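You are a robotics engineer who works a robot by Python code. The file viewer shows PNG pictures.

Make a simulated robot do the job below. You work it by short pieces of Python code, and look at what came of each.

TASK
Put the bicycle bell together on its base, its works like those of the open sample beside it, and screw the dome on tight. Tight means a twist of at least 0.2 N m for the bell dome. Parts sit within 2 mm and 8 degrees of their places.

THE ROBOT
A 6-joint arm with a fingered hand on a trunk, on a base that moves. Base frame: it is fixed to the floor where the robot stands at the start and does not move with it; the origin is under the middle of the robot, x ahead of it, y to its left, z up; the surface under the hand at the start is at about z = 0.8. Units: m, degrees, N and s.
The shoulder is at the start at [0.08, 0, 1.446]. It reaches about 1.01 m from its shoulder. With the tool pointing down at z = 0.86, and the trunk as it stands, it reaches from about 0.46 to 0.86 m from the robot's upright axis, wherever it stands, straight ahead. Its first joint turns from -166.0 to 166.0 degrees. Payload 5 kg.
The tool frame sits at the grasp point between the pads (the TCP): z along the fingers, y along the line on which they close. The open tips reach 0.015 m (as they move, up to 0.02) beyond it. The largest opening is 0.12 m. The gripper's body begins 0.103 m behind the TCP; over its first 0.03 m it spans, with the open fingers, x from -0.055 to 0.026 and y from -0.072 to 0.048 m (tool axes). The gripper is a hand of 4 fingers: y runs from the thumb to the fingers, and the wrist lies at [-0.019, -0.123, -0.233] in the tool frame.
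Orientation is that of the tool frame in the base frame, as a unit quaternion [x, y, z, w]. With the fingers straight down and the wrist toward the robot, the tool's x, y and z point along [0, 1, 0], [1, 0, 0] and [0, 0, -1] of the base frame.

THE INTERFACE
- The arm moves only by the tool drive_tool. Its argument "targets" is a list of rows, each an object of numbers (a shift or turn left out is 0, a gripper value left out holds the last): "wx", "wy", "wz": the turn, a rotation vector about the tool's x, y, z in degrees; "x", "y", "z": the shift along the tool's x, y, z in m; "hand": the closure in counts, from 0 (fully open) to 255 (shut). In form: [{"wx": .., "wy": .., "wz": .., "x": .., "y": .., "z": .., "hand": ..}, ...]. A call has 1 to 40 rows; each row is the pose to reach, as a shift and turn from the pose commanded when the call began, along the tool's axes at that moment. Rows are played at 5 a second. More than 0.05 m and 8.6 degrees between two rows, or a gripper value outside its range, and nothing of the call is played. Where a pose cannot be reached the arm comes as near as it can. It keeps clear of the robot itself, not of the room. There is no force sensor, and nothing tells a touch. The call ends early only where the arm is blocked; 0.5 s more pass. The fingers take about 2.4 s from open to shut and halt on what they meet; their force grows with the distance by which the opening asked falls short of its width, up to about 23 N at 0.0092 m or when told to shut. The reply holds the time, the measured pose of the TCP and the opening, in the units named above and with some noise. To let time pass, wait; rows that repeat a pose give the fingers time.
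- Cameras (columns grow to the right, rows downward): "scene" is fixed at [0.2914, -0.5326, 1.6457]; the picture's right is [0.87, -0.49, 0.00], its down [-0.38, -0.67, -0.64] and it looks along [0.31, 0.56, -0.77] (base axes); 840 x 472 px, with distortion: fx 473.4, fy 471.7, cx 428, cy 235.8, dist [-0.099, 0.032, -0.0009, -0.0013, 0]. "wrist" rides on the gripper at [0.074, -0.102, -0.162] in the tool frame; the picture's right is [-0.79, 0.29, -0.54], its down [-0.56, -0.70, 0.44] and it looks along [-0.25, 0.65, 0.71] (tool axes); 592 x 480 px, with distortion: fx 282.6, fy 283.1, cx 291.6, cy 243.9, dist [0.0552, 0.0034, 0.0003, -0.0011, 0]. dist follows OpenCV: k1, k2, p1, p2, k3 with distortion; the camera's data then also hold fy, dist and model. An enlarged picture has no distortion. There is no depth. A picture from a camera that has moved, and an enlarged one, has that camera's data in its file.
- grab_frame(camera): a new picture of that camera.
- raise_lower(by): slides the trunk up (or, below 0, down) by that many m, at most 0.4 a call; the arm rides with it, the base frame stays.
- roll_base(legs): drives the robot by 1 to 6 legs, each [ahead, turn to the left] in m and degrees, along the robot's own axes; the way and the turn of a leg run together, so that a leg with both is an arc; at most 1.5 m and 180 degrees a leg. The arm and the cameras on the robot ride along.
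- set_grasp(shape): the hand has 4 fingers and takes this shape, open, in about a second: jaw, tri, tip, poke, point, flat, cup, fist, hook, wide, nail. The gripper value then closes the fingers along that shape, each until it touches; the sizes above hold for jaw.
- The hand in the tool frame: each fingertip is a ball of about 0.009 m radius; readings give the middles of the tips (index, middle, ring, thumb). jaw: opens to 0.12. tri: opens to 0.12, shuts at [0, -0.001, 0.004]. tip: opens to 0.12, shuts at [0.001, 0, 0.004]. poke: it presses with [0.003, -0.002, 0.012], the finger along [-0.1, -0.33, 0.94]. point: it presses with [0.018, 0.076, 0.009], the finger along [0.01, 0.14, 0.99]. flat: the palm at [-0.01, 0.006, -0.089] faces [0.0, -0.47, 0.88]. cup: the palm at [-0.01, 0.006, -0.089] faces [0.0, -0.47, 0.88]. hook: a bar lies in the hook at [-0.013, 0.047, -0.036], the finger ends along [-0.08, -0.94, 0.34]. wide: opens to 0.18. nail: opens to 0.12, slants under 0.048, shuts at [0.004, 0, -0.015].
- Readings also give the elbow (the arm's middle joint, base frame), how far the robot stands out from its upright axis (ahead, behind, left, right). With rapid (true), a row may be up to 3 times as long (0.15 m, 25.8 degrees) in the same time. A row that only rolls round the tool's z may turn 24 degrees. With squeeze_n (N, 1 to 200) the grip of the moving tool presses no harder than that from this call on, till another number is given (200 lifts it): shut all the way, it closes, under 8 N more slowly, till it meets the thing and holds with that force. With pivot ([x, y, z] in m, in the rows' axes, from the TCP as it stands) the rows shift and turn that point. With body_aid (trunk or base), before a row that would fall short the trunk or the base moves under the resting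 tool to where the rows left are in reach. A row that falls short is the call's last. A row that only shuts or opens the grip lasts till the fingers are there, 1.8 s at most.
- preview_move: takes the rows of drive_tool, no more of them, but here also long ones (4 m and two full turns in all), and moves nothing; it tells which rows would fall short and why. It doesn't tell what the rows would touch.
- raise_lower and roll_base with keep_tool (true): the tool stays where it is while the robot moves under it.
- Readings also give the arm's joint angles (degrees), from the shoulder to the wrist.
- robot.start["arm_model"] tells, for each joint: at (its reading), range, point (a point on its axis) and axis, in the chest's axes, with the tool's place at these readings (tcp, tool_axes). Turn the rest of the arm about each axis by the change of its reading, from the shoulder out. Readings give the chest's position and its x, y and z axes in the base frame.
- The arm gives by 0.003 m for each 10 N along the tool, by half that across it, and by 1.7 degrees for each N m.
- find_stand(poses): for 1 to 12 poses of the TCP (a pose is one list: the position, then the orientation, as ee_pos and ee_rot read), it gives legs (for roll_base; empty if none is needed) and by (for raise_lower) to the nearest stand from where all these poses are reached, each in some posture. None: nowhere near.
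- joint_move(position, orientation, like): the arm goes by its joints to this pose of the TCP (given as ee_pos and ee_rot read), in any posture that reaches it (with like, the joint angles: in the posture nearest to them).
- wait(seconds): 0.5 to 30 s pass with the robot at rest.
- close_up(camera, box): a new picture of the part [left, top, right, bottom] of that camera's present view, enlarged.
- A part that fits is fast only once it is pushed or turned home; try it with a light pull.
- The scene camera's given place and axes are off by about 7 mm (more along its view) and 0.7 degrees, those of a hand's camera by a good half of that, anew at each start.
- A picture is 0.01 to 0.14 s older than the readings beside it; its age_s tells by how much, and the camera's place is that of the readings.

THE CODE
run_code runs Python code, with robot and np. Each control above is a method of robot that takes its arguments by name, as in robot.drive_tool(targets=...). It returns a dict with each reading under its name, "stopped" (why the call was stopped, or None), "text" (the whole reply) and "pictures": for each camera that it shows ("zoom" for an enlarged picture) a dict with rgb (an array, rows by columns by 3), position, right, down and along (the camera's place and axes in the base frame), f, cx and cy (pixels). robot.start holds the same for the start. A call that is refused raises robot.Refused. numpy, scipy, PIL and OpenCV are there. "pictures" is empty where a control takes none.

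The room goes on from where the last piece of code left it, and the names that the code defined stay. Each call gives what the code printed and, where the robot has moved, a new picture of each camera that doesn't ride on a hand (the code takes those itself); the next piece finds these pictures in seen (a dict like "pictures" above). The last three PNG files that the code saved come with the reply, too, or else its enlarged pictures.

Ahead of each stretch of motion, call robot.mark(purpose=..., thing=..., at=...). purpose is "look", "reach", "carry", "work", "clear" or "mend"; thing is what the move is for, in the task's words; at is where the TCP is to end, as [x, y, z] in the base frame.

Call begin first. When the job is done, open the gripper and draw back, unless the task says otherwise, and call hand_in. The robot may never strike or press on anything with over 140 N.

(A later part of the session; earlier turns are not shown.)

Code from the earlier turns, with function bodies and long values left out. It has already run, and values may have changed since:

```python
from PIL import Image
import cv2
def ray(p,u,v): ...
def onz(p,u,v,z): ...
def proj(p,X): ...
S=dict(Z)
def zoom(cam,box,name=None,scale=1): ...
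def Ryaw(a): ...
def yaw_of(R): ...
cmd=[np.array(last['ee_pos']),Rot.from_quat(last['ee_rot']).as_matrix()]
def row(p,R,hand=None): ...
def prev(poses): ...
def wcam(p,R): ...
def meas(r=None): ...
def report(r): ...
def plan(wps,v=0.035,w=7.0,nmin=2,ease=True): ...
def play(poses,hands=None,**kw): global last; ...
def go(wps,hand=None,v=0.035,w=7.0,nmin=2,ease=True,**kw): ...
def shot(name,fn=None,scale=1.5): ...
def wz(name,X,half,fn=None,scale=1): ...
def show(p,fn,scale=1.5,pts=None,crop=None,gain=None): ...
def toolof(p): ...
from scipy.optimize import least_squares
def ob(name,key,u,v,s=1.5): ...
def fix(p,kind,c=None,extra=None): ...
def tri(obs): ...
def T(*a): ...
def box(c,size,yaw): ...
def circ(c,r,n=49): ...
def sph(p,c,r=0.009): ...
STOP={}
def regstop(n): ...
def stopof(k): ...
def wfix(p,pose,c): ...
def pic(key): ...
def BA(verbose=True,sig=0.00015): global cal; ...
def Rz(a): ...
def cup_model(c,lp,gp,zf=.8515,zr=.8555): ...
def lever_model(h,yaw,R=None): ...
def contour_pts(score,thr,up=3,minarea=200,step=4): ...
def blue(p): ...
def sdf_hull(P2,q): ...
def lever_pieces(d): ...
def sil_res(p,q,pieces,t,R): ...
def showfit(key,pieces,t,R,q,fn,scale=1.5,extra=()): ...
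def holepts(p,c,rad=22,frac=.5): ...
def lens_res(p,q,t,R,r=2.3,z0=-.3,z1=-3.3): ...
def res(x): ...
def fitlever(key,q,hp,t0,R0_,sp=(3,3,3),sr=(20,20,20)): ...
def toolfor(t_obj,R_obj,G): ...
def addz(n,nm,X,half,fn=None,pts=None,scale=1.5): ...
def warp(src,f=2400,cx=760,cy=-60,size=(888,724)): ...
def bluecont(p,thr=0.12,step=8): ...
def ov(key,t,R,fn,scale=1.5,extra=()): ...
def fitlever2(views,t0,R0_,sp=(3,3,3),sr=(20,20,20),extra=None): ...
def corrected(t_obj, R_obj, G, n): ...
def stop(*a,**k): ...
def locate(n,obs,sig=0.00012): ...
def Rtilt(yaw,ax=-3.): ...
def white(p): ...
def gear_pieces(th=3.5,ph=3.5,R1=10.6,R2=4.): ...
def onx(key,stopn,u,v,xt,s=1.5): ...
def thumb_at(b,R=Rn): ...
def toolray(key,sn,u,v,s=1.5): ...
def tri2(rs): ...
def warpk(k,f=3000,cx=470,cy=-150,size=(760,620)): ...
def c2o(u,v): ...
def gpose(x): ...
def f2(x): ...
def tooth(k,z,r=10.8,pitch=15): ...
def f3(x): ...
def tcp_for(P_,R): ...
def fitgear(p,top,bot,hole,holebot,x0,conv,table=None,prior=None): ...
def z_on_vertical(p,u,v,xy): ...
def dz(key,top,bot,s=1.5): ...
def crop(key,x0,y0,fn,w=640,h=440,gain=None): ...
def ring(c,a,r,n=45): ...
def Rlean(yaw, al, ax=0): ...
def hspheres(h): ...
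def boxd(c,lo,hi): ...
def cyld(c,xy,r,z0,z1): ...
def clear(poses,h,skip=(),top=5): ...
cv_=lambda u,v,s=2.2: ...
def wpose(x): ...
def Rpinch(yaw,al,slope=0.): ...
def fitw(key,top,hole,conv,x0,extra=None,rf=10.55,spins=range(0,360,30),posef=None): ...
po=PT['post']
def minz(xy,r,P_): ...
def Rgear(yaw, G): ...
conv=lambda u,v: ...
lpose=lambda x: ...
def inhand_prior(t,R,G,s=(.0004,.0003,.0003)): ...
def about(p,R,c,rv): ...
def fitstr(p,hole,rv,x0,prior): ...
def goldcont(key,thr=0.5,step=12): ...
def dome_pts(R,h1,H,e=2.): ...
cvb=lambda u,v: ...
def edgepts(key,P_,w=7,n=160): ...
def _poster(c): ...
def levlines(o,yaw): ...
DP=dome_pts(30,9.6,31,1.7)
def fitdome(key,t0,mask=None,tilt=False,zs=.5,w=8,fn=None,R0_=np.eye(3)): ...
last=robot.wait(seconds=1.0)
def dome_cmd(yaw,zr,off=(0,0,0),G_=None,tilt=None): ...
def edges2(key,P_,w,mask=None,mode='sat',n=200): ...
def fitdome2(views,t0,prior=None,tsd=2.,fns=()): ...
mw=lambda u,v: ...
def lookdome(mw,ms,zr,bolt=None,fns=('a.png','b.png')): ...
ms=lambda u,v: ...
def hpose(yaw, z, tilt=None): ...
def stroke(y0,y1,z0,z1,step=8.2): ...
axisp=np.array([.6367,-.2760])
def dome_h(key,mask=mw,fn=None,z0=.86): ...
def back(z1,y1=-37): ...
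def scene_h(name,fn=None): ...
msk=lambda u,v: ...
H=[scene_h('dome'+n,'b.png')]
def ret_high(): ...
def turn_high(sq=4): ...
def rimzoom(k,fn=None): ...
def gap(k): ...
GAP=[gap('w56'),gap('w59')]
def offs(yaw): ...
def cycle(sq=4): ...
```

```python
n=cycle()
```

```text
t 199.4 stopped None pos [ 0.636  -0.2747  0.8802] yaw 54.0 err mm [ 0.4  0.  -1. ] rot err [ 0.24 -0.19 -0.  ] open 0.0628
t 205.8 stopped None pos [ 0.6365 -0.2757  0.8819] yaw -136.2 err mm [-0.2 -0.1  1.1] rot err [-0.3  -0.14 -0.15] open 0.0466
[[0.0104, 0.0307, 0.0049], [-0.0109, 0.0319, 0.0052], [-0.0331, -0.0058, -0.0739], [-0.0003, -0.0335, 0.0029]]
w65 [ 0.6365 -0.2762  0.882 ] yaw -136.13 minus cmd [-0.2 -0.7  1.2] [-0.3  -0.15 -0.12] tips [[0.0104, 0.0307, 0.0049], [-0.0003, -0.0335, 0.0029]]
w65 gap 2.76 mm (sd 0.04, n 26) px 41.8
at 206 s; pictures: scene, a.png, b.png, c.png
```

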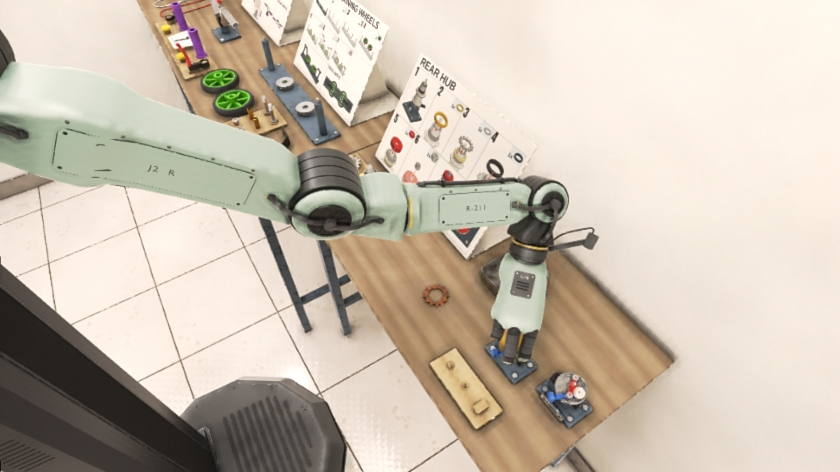

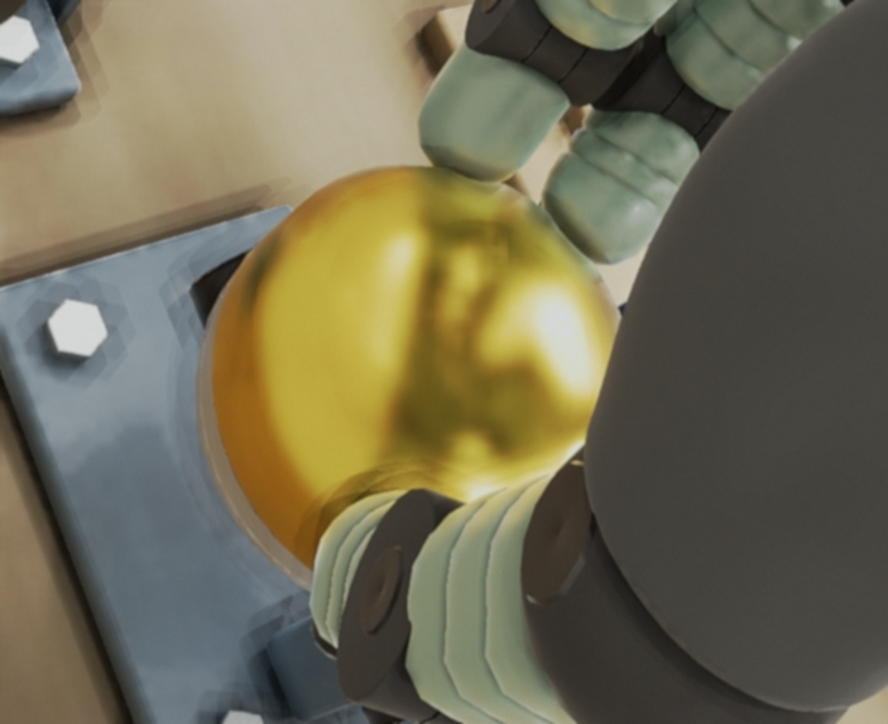

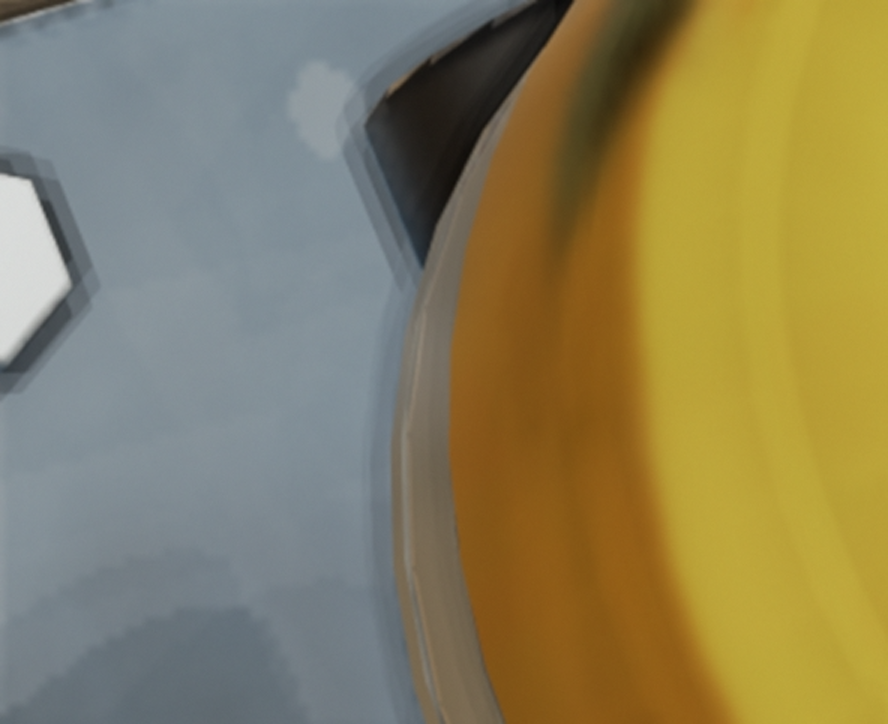

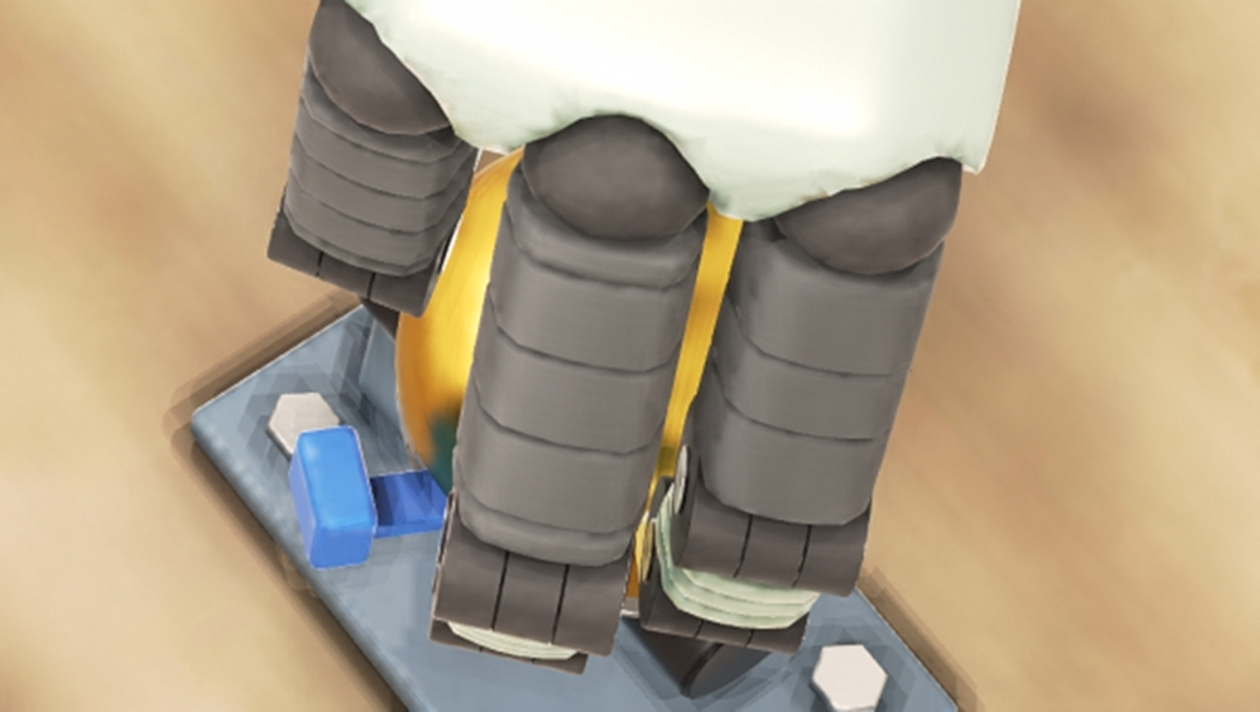

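```python
ZL=.8705
def back_low():
    y0=yaw_of(cmd[1]); z0=cmd[0][2]
    poses=[(cmd[0].copy(),cmd[1])]+stroke(y0,-38,z0,ZL)
    robot.mark(purpose='reach',thing='dome',at=poses[-1][0].round(4).tolist())
    play(poses,[108]*len(poses))
def turn_low(sq=10,y1=-135):
    poses=[(cmd[0].copy(),cmd[1])]+stroke(yaw_of(cmd[1]),y1,ZL,ZL)
    robot.mark(purpose='work',thing='dome',at=poses[-1][0].round(4).tolist())
    r=play(poses,[165]*len(poses),squeeze_n=sq); print(r['fingertips']); return r
msk=lambda u,v:(v>555 and 520<u<760)
def cycle_low(sq=10):
    back_low(); n0=stop([('dome',np.array([po[0],po[1],.868]),80,None)],None)
    p=pic('full33'); uv=proj(p,[po[0],po[1],.865])[0]; S['dome'+n0]=zoom('scene',[uv[0]-42,uv[1]-24,uv[0]+42,uv[1]+24])
    turn_low(sq)
    n=stop([('dome',np.array([po[0],po[1],.868]),80,'a.png')],None); rimzoom(n,'b.png'); GAP.append(gap(n))
    p=pic('full33'); uv=proj(p,[po[0],po[1],.865])[0]; S['dome'+n]=zoom('scene',[uv[0]-42,uv[1]-24,uv[0]+42,uv[1]+24],'c.png',1.5)
    H.append(dome_h('dome'+n0,mask=msk,z0=.858)[0][2])
    return n
n=cycle_low()
```

```text
t 210.3 stopped None pos [ 0.6369 -0.2753  0.869 ] yaw -38.0 err mm [ 0.9 -0.7 -1.5] rot err [ 0.2   0.06 -0.05] open 0.0706
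w66 [ 0.6363 -0.276   0.8695] yaw -37.96 minus cmd [ 0.3 -1.4 -1. ] [0.15 0.12 0.04] tips [[0.01, 0.0442, 0.0052], [-0.0016, -0.0447, 0.0041]]
t 214.6 stopped None pos [ 0.6364 -0.2757  0.8697] yaw -134.9 err mm [-0.3 -0.2 -0.8] rot err [ 0.07 -0.15  0.08] open 0.0519
[[0.0122, 0.0339, 0.0055], [-0.0113, 0.0361, 0.0046], [-0.034, -0.0052, -0.0778], [0.0009, -0.0374, 0.0039]]
w67 [ 0.6366 -0.2754  0.8698] yaw -134.81 minus cmd [-0.1  0.1 -0.7] [ 0.17 -0.13  0.19] tips [[0.0122, 0.0339, 0.0055], [0.0009, -0.0374, 0.0039]]
w67 gap 2.66 mm (sd 0.07, n 26) px 45.1
dome rim [ 0.6367 -0.276   0.8578] off post [ 0.21 -0.04] tilt [0.01 0.01] n [33] mad 0.04 sd [0.05 0.05 0.14 0.1  0.1 ]
at 215 s; pictures: scene, a.png, b.png, c.png
```

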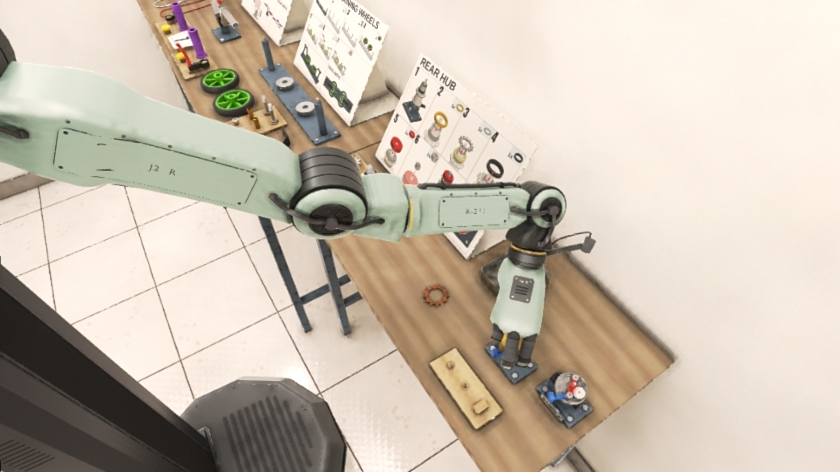

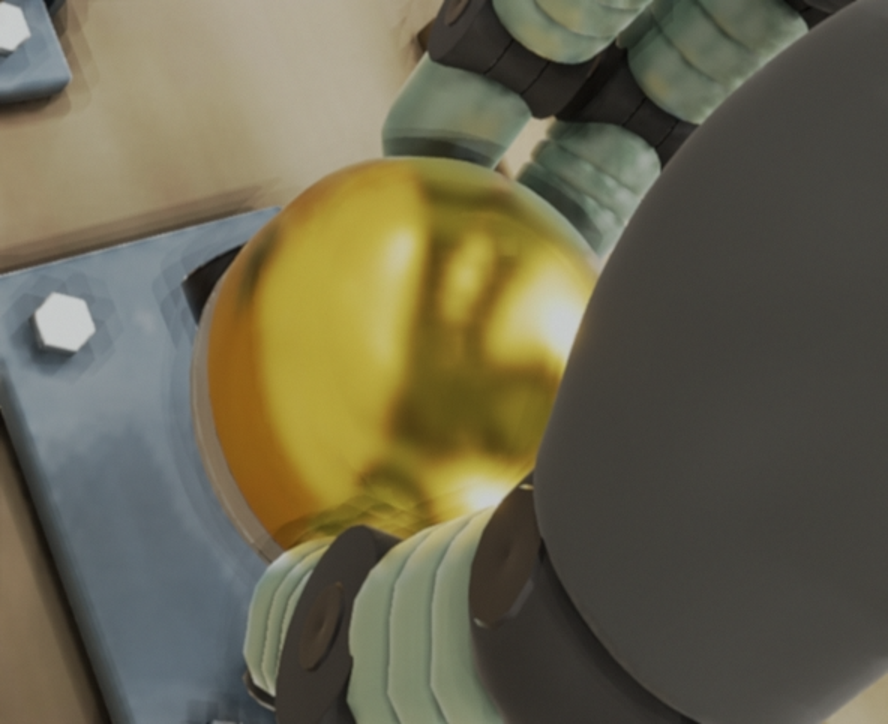

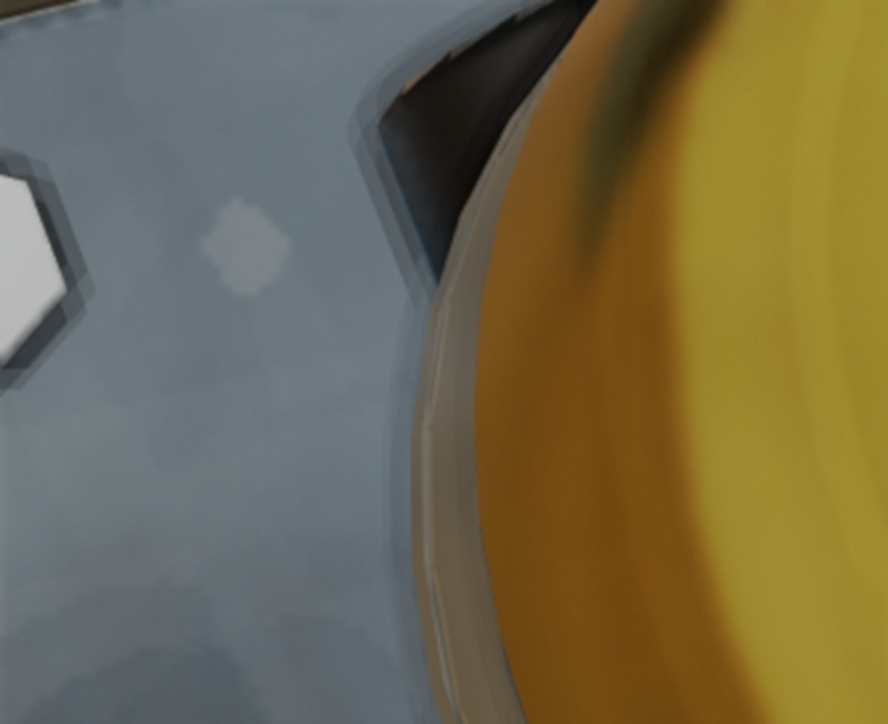

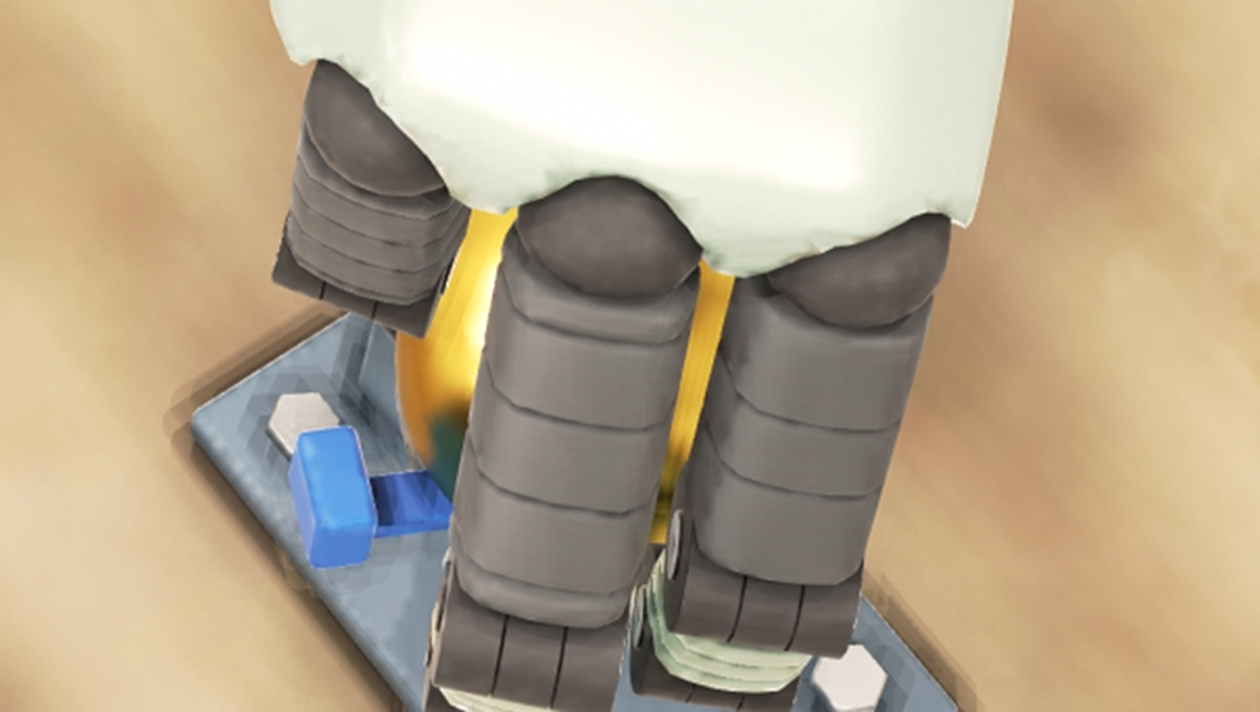

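```python
def look_low(fn='b.png'):
    n0=stop([('dome',np.array([po[0],po[1],.868]),80,'a.png')],None)
    p=pic('full33'); uv=proj(p,[po[0],po[1],.865])[0]; S['dome'+n0]=zoom('scene',[uv[0]-42,uv[1]-24,uv[0]+42,uv[1]+24])
    H.append(dome_h('dome'+n0,mask=msk,z0=.858,fn=fn)[0][2]); print(np.round(np.array(H)*1e3,2)); return n0
back_low(); n=look_low()
```

```text
t 219.1 stopped None pos [ 0.635  -0.2745  0.8707] yaw -37.8 err mm [-1.   0.1  0.2] rot err [ 0.24 -0.04  0.21] open 0.0702
w68 [ 0.6362 -0.2744  0.8708] yaw -37.80 minus cmd [0.2 0.2 0.3] [ 0.24 -0.07  0.2 ] tips [[0.0099, 0.0424, 0.0047], [0.0007, -0.0449, 0.0035]]
dome rim [ 0.6367 -0.276   0.8576] off post [ 0.21 -0.03] tilt [0.01 0.01] n [33] mad 0.04 sd [0.05 0.05 0.14 0.1  0.1 ]
[860.62 857.8  857.64]
at 219 s; pictures: scene, a.png, b.png
```

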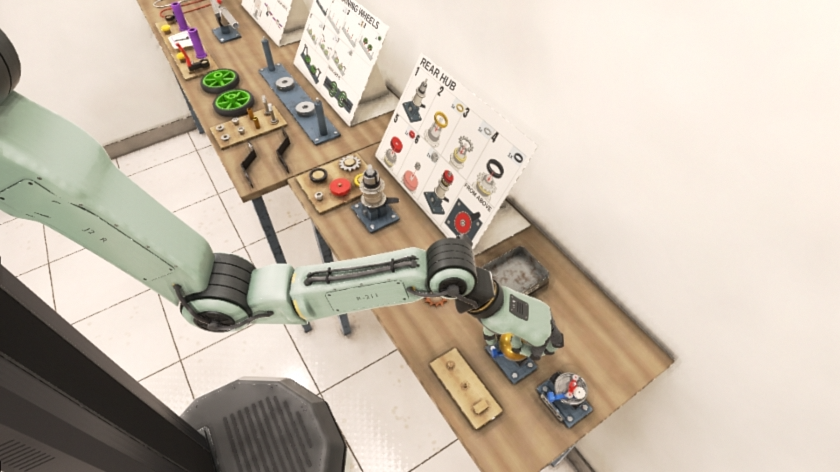

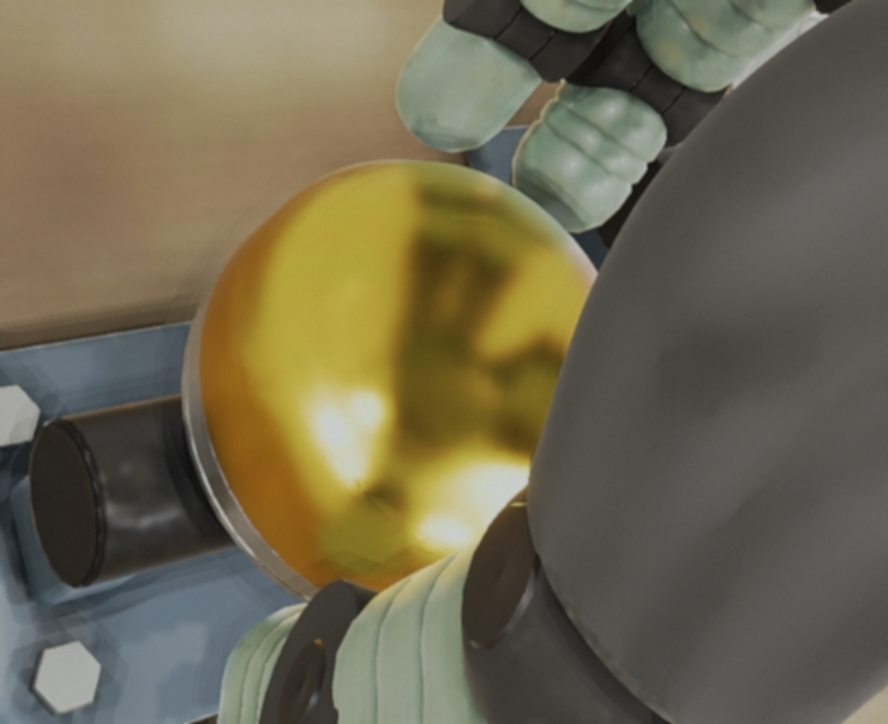

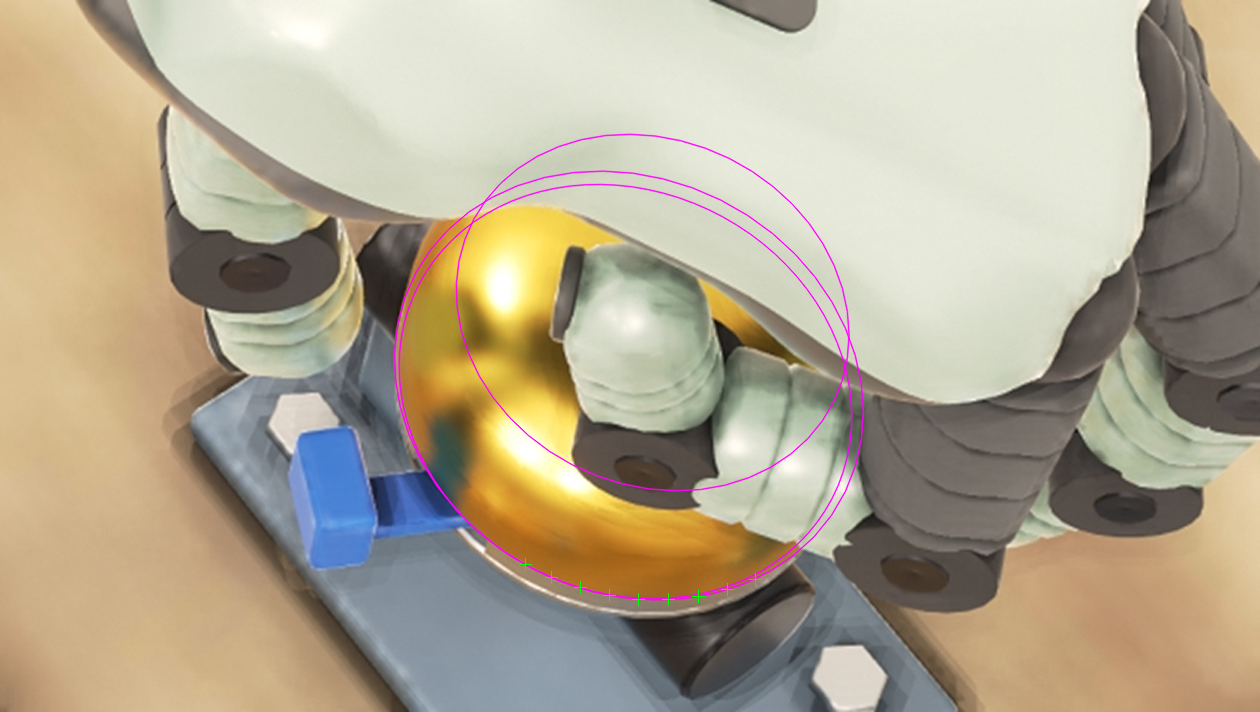

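```python
def look_end():
    n=stop([('dome',np.array([po[0],po[1],.868]),80,'a.png')],None); rimzoom(n,'b.png'); GAP.append(gap(n))
    p=pic('full33'); uv=proj(p,[po[0],po[1],.865])[0]; S['dome'+n]=zoom('scene',[uv[0]-42,uv[1]-24,uv[0]+42,uv[1]+24],'c.png',1.5); return n
turn_low(10); n=look_end()
```

```text
t 223.1 stopped None pos [ 0.6371 -0.2763  0.8692] yaw -134.6 err mm [ 0.4 -0.8 -1.3] rot err [-0.2   0.09  0.44] open 0.0515
[[0.0124, 0.0332, 0.0034], [-0.0109, 0.0343, 0.0051], [-0.0327, -0.0057, -0.0781], [0.0009, -0.0373, 0.0043]]
w69 [ 0.6374 -0.2764  0.8691] yaw -134.48 minus cmd [ 0.7 -0.9 -1.4] [-0.12  0.13  0.52] tips [[0.0124, 0.0332, 0.0034], [0.0009, -0.0373, 0.0043]]
w69 gap 2.61 mm (sd 0.08, n 26) px 45.7
at 223 s; pictures: scene, a.png, b.png, c.png
```

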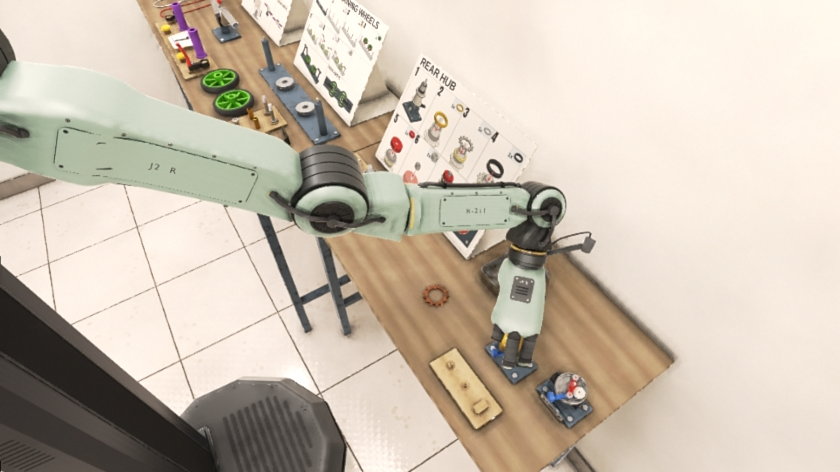

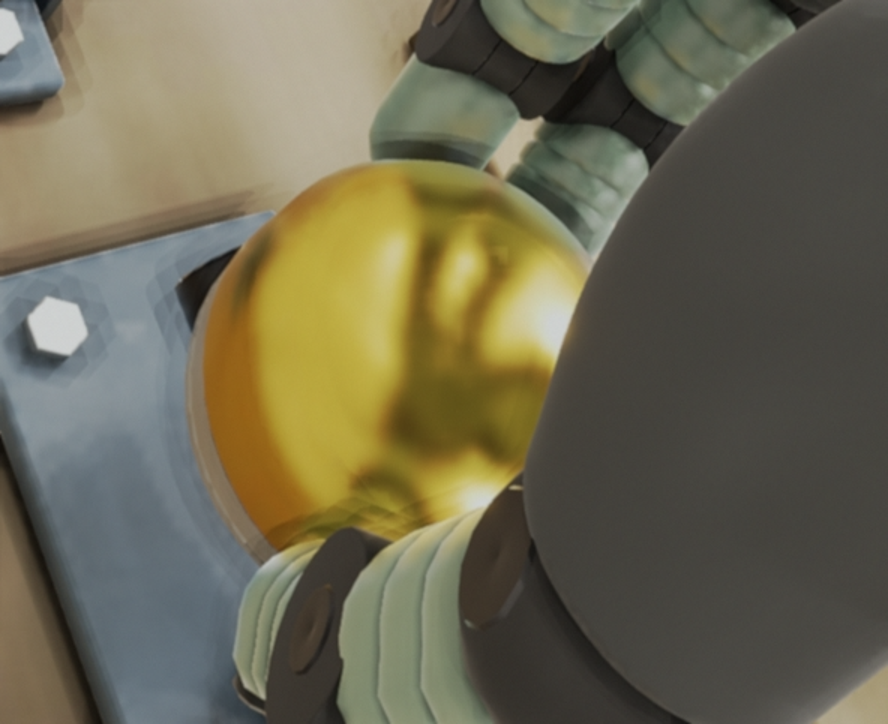

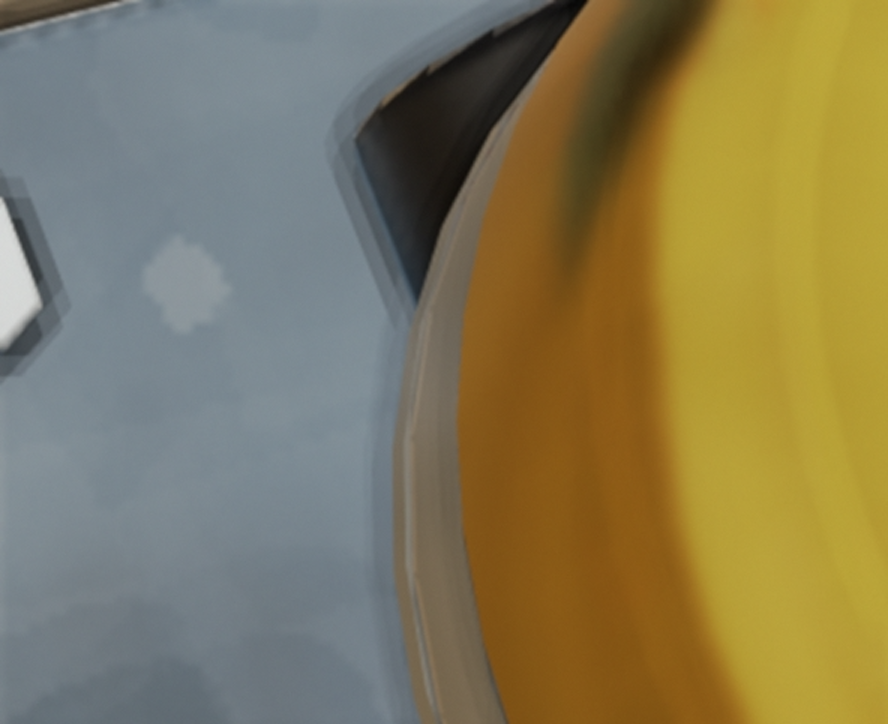

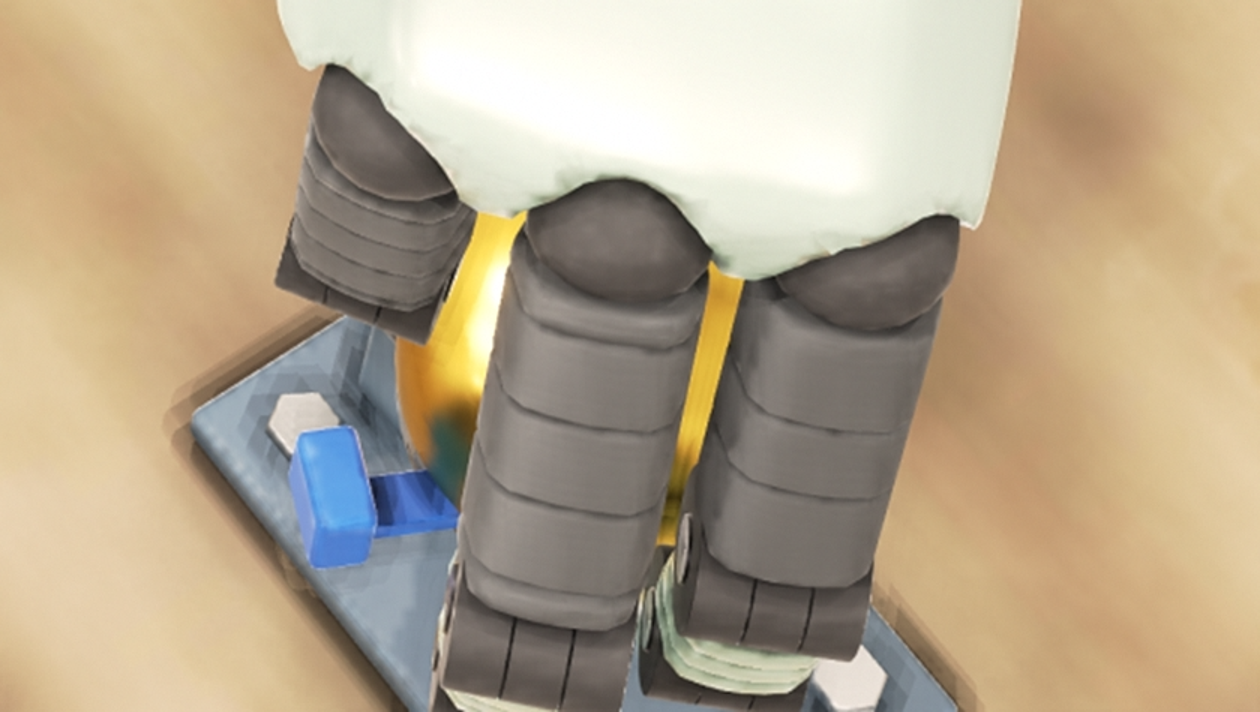

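```python
ml=lambda u,v:(345<v<460 and u<440)
ref=None
for k in ['w56','w59','w60','w61','w62','w63','w64','w65','w66','w67','w68','w69']:
    key='dome'+k
    if key not in S: continue
    p=pic(key); t=np.array([axisp[0],axisp[1],.858]); q=edges2(key,t+DP,6,lambda u,v:(385<v<455 and u<445),n=900)
    f=lambda z:sil_res(p,q,[DP],t+[0,0,z[0]*1e-3],np.eye(3))
    s=least_squares(f,[0.01],loss='soft_l1',f_scale=.05); print(k,len(q),'%.2f'%(858+s.x[0]))
print(last['text'])
```

```text
w56 45 860.86
w59 45 860.47
w60 45 860.04
w61 45 859.63
w62 45 859.16
w63 45 858.77
w64 45 858.37
w65 45 857.90
w66 45 857.87
w67 45 857.78
w68 45 857.78
w69 45 857.79
clock: 223.1
ee_pos: [0.6371, -0.2763, 0.8692]
ee_rot: [0.925, -0.379, -0.005, 0.014]
opening: 0.0515
shape: tri
fingertips: [[0.0124, 0.0332, 0.0034], [-0.0109, 0.0343, 0.0051], [-0.0327, -0.0057, -0.0781], [0.0009, -0.0373, 0.0043]]
joint angles: [15.0, 48.9, 0.0, 29.0, -33.3, -98.0, 120.8]
elbow: [0.4033, -0.0853, 1.2078]
joints allow a turn about the tool's z of: [0.0, -200.0]
trunk travel left (down, up): [-0.725, 0.115]
robot x, y, heading: [0.0006, -0.0, -0.2]
stands out: [0.795, 0.296, 0.338, 0.338]
chest position: [-0.0003, 0.0007, 1.4444]
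chest axes: [[1.0, 0.0, -0.0004], [0.0, 1.0, 0.0004], [0.0004, -0.0004, 1.0]]
at 223 s; pictures: none, as the robot has not moved
```

```python
poses=[(cmd[0].copy(),cmd[1])]+[hpose(y,ZL) for y in(-130,-123,-118)]
robot.mark(purpose='reach',thing='dome',at=poses[-1][0].round(4).tolist())
play(poses,[116]*4)
poses=[hpose(y,ZL) for y in(-118,-121,-126,-131,-135)]
robot.mark(purpose='work',thing='dome',at=poses[-1][0].round(4).tolist())
play(poses,[170]*5,squeeze_n=14); print(last['fingertips'])
n=look_end()
p=pic('dome'+n); t=np.array([axisp[0],axisp[1],.858]); q=edges2('dome'+n,t+DP,6,lambda u,v:(385<v<455 and u<445),n=900)
s=least_squares(lambda z:sil_res(p,q,[DP],t+[0,0,z[0]*1e-3],np.eye(3)),[0.01],loss='soft_l1',f_scale=.05); print(n,len(q),'%.2f'%(858+s.x[0]))
print([round(yaw_of(STOP[n][k][1]),2) for k in 'ab'])
```

```text
t 225.2 stopped None pos [ 0.6382 -0.2755  0.8697] yaw -117.9 err mm [ 1.5 -0.2 -0.8] rot err [0.1  0.07 0.12] open 0.0658
t 227.3 stopped None pos [ 0.6367 -0.2754  0.8692] yaw -134.6 err mm [ 0.   0.1 -1.3] rot err [0.27 0.02 0.44] open 0.0503
[[0.0124, 0.034, 0.005], [-0.0123, 0.0356, 0.0053], [-0.0327, -0.0055, -0.0775], [-0.0013, -0.0352, 0.0038]]
w70 [ 0.6362 -0.2753  0.8693] yaw -134.53 minus cmd [-0.5  0.2 -1.2] [0.3  0.04 0.46] tips [[0.0124, 0.034, 0.005], [-0.0013, -0.0352, 0.0038]]
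w70 gap 2.67 mm (sd 0.07, n 26) px 45.1
w70 45 857.79
[np.float64(-134.5), np.float64(-134.56)]
at 227 s; pictures: scene, a.png, b.png, c.png
```

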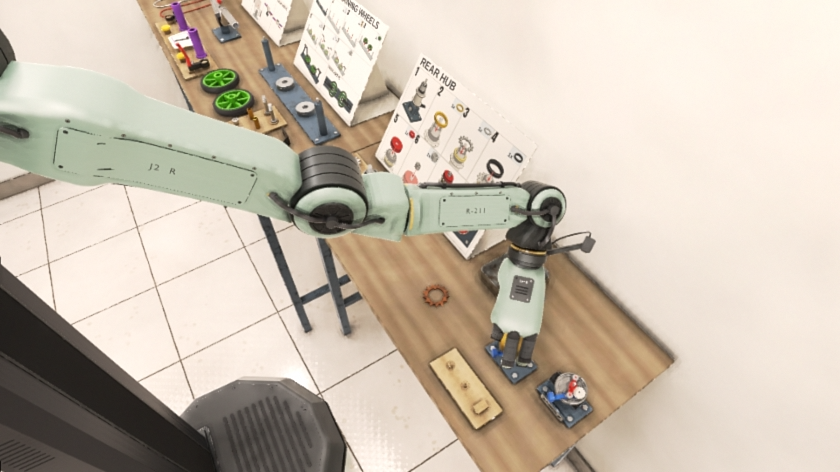

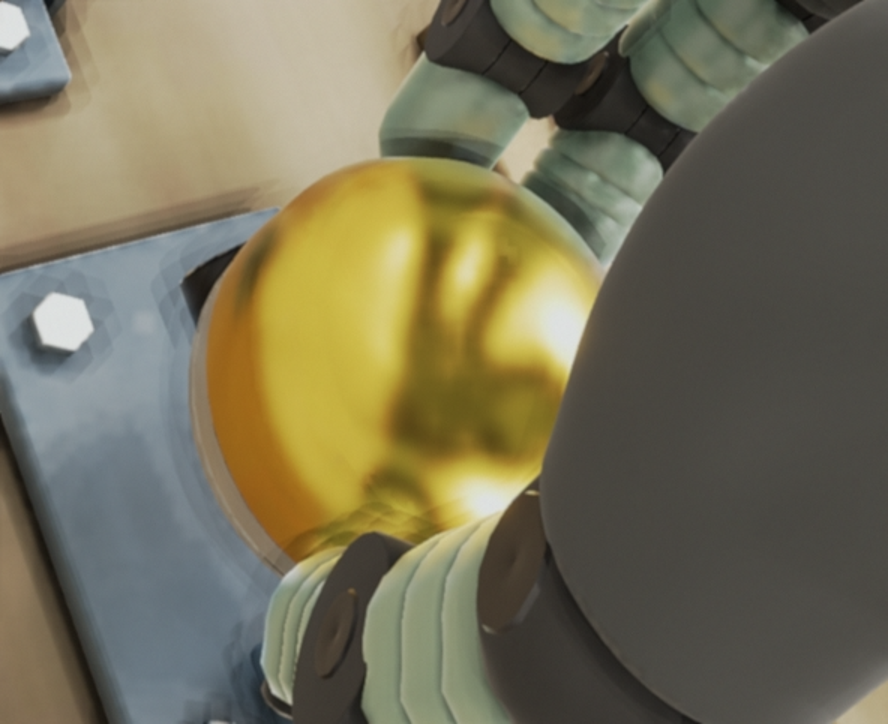

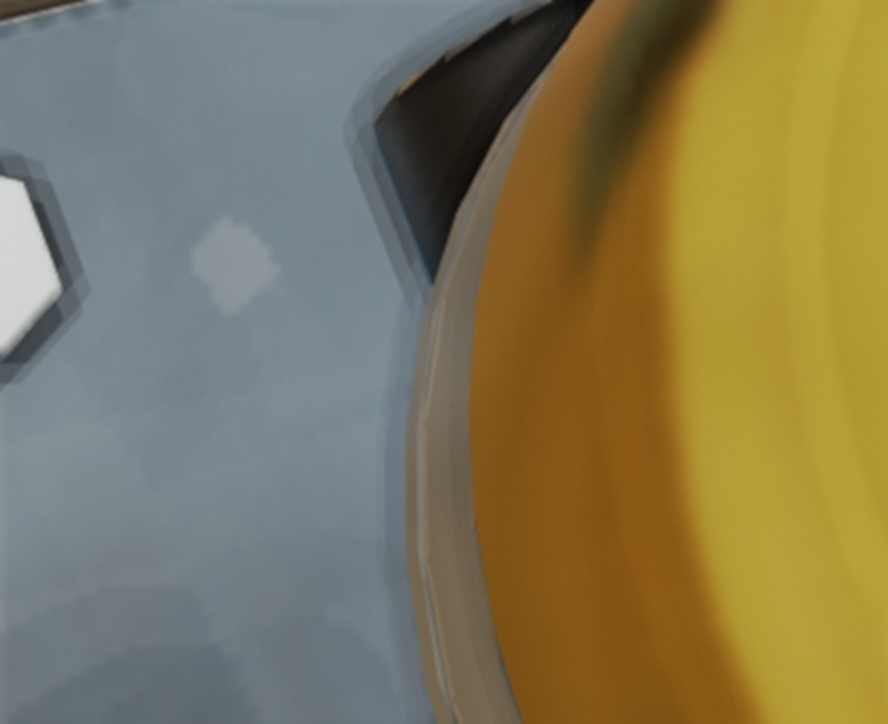

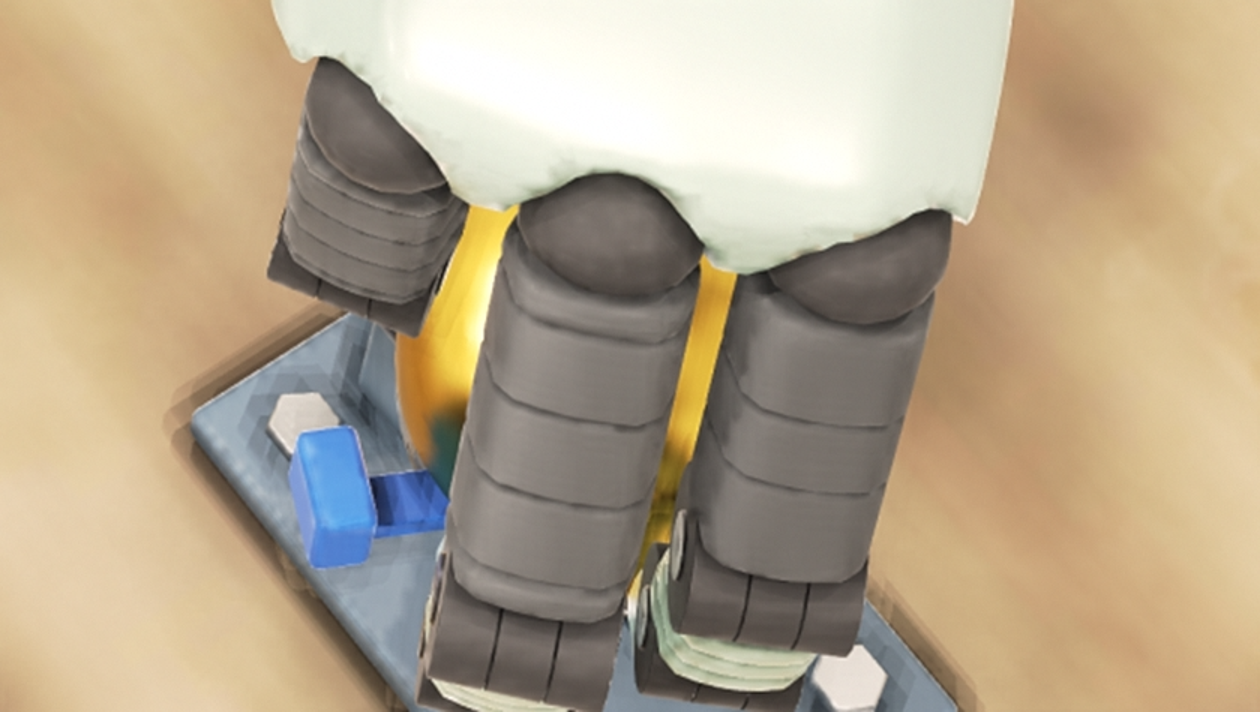

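```python
def facets(k,z):
    p=pic(k+'rim'); im=cv2.GaussianBlur(np.asarray(p['rgb']).astype(np.float32),(0,0),.8); o=[]
    for v in range(130,470):
        rw=im[v]; sat=(rw[:,0]-rw[:,2])/(rw[:,0]+1); idx=np.where(sat>.55)[0]; idx=idx[idx>150]
        if not len(idx): continue
        i=idx[0]; g=-np.gradient(rw[:,2]-.5*rw[:,0]); w_=np.clip(g[i-4:i+4],0,None)**2; ud=(np.arange(i-4,i+4)*w_).sum()/w_.sum()
        X=onz(p,ud,v,z)-po; o.append((np.degrees(np.arctan2(X[1],X[0])),np.hypot(X[0],X[1])*1e3))
    o=np.array(o); r=o[:,1]-np.polyval(np.polyfit(o[:,0],o[:,1],3),o[:,0])
    best=[]
    for N in(24,32,36,40,48,56,64,72,96):
        c=(r*np.exp(1j*np.radians(o[:,0])*N)).mean()*2; best.append((abs(c),N,(np.degrees(np.angle(c))/N)%(360/N)))
    return o[:,0],r,best
img=np.full((900,1000,3),255,'uint8')
for j,(k,z) in enumerate([('w63',.8588),('w64',.8584),('w65',.8579),('w67',.8578),('w69',.8578),('w70',.8578)]):
    a_,r,b=facets(k,z); b=sorted(b,reverse=True)[:2]; print(k,[(round(x[0],3),x[1],round(x[2],2)) for x in b],a_.min().round(1),a_.max().round(1))
    cv2.polylines(img,[np.c_[(a_+55)*16,75+j*145-r*700].astype(np.int32)],False,(0,0,0),1); cv2.putText(img,k,(5,75+j*145),0,.7,(200,0,0),2)
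for a_ in range(-50,10,5): cv2.line(img,((a_+55)*16,0),((a_+55)*16,900),(200,200,255),1)
Image.fromarray(img).save('a.png')
```

```text
w63 [(np.float64(0.023), 48, np.float64(5.36)), (np.float64(0.008), 40, np.float64(1.04))] -36.8 0.6
w64 [(np.float64(0.024), 48, np.float64(3.16)), (np.float64(0.007), 40, np.float64(7.4))] -36.8 0.6
w65 [(np.float64(0.026), 48, np.float64(4.29)), (np.float64(0.009), 40, np.float64(0.01))] -37.6 -0.5
w67 [(np.float64(0.023), 48, np.float64(2.36)), (np.float64(0.01), 40, np.float64(6.55))] -36.3 0.0
w69 [(np.float64(0.025), 48, np.float64(2.98)), (np.float64(0.008), 96, np.float64(3.19))] -36.1 -0.3
w70 [(np.float64(0.024), 48, np.float64(2.09)), (np.float64(0.009), 40, np.float64(6.2))] -36.4 0.1
at 227 s; pictures: a.png
```

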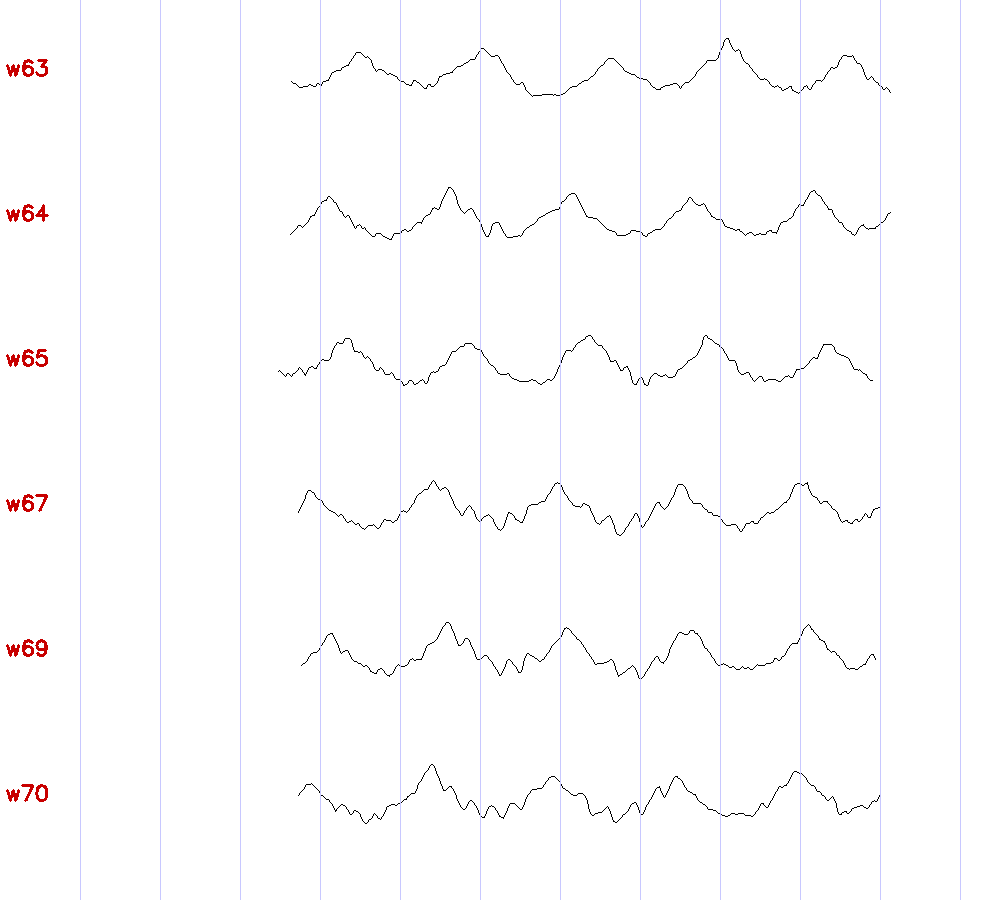

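```python
def cupfacets(k):
    p=pic(k+'rim'); im=cv2.GaussianBlur(np.asarray(p['rgb']).astype(np.float32),(0,0),.8); o=[]
    for v in range(225,478):
        rw=im[v]; sat=(rw[:,0]-rw[:,2])/(rw[:,0]+1); idx=np.where(sat>.55)[0]; idx=idx[idx>150]
        if not len(idx): continue
        i=idx[0]; g2=np.gradient(rw[:,0]-rw[:,2]); a_=max(i-80,1); j=a_+g2[a_:i-20].argmax(); w_=np.clip(g2[j-3:j+4],0,None)**2; uc=(np.arange(j-3,j+4)*w_).sum()/w_.sum()
        X=onz(p,uc,v,.8512)-po; o.append((np.degrees(np.arctan2(X[1],X[0])),np.hypot(X[0],X[1])*1e3))
    o=np.array(o); r=o[:,1]-np.polyval(np.polyfit(o[:,0],o[:,1],2),o[:,0])
    return sorted([(abs(c),N,(np.degrees(np.angle(c))/N)%(360/N)) for N in(24,32,36,40,48,64) for c in [(r*np.exp(1j*np.radians(o[:,0])*N)).mean()*2]],reverse=True)[0]
for k,z in [('w63',.8588),('w64',.8584),('w65',.8579),('w67',.8578),('w69',.8578),('w70',.8578)]:
    b=[x for x in facets(k,z)[2] if x[1]==48][0]; c=cupfacets(k); print(k,'dome %.2f cup N%d %.2f amp %.3f diff %.2f'%(b[2],c[1],c[2],c[0],b[2]-c[2]))
```

```text
w63 dome 5.36 cup N40 4.69 amp 0.032 diff 0.67
w64 dome 3.16 cup N40 5.17 amp 0.036 diff -2.01
w65 dome 4.29 cup N40 3.79 amp 0.031 diff 0.50
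w67 dome 2.36 cup N40 4.24 amp 0.033 diff -1.88
w69 dome 2.98 cup N40 4.94 amp 0.036 diff -1.97
w70 dome 2.09 cup N40 3.85 amp 0.031 diff -1.76
at 227 s; pictures: none, as the robot has not moved
```

```python
poses=[(cmd[0].copy(),cmd[1])]+[hpose(y,ZL) for y in(-129,-121,-113,-110)]
robot.mark(purpose='reach',thing='dome',at=poses[-1][0].round(4).tolist())
play(poses,[116]*5)
poses=[hpose(y,ZL) for y in(-110,-111,-115,-121,-127,-132,-135)]
robot.mark(purpose='work',thing='dome',at=poses[-1][0].round(4).tolist())
play(poses,[255]*7,squeeze_n=200); print(last['fingertips'])
n=look_end()
p=pic('dome'+n); t=np.array([axisp[0],axisp[1],.858]); q=edges2('dome'+n,t+DP,6,lambda u,v:(385<v<455 and u<445),n=900)
s=least_squares(lambda z:sil_res(p,q,[DP],t+[0,0,z[0]*1e-3],np.eye(3)),[0.01],loss='soft_l1',f_scale=.05); print(n,len(q),'%.2f'%(858+s.x[0]))
print([round(yaw_of(STOP[n][k][1]),2) for k in 'ab'])
b=[x for x in facets(n,.8578)[2] if x[1]==48][0]; c=cupfacets(n); print('facet phase %.2f (N%d)'%(b[2]-c[2],c[1]))
```

```text
t 229.5 stopped None pos [ 0.6368 -0.2753  0.8694] yaw -110.0 err mm [ 0.1 -0.1 -1.1] rot err [ 0.04 -0.39 -0.03] open 0.0658
t 232.2 stopped None pos [ 0.6357 -0.2753  0.8697] yaw -133.8 err mm [-1.   0.2 -0.8] rot err [0.06 0.11 1.2 ] open 0.0479
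[[0.013, 0.0344, 0.0049], [-0.0111, 0.0345, 0.0042], [-0.0322, -0.0051, -0.0783], [-0.0064, -0.0357, 0.003]]
w71 [ 0.6358 -0.2752  0.8694] yaw -133.73 minus cmd [-0.9  0.3 -1.1] [0.07 0.11 1.27] tips [[0.013, 0.0344, 0.0049], [-0.0064, -0.0357, 0.003]]
w71 gap 2.74 mm (sd 0.09, n 26) px 46.8
w71 45 857.77
[np.float64(-133.67), np.float64(-133.79)]
facet phase -1.74 (N40)
at 232 s; pictures: scene, a.png, b.png, c.png
```

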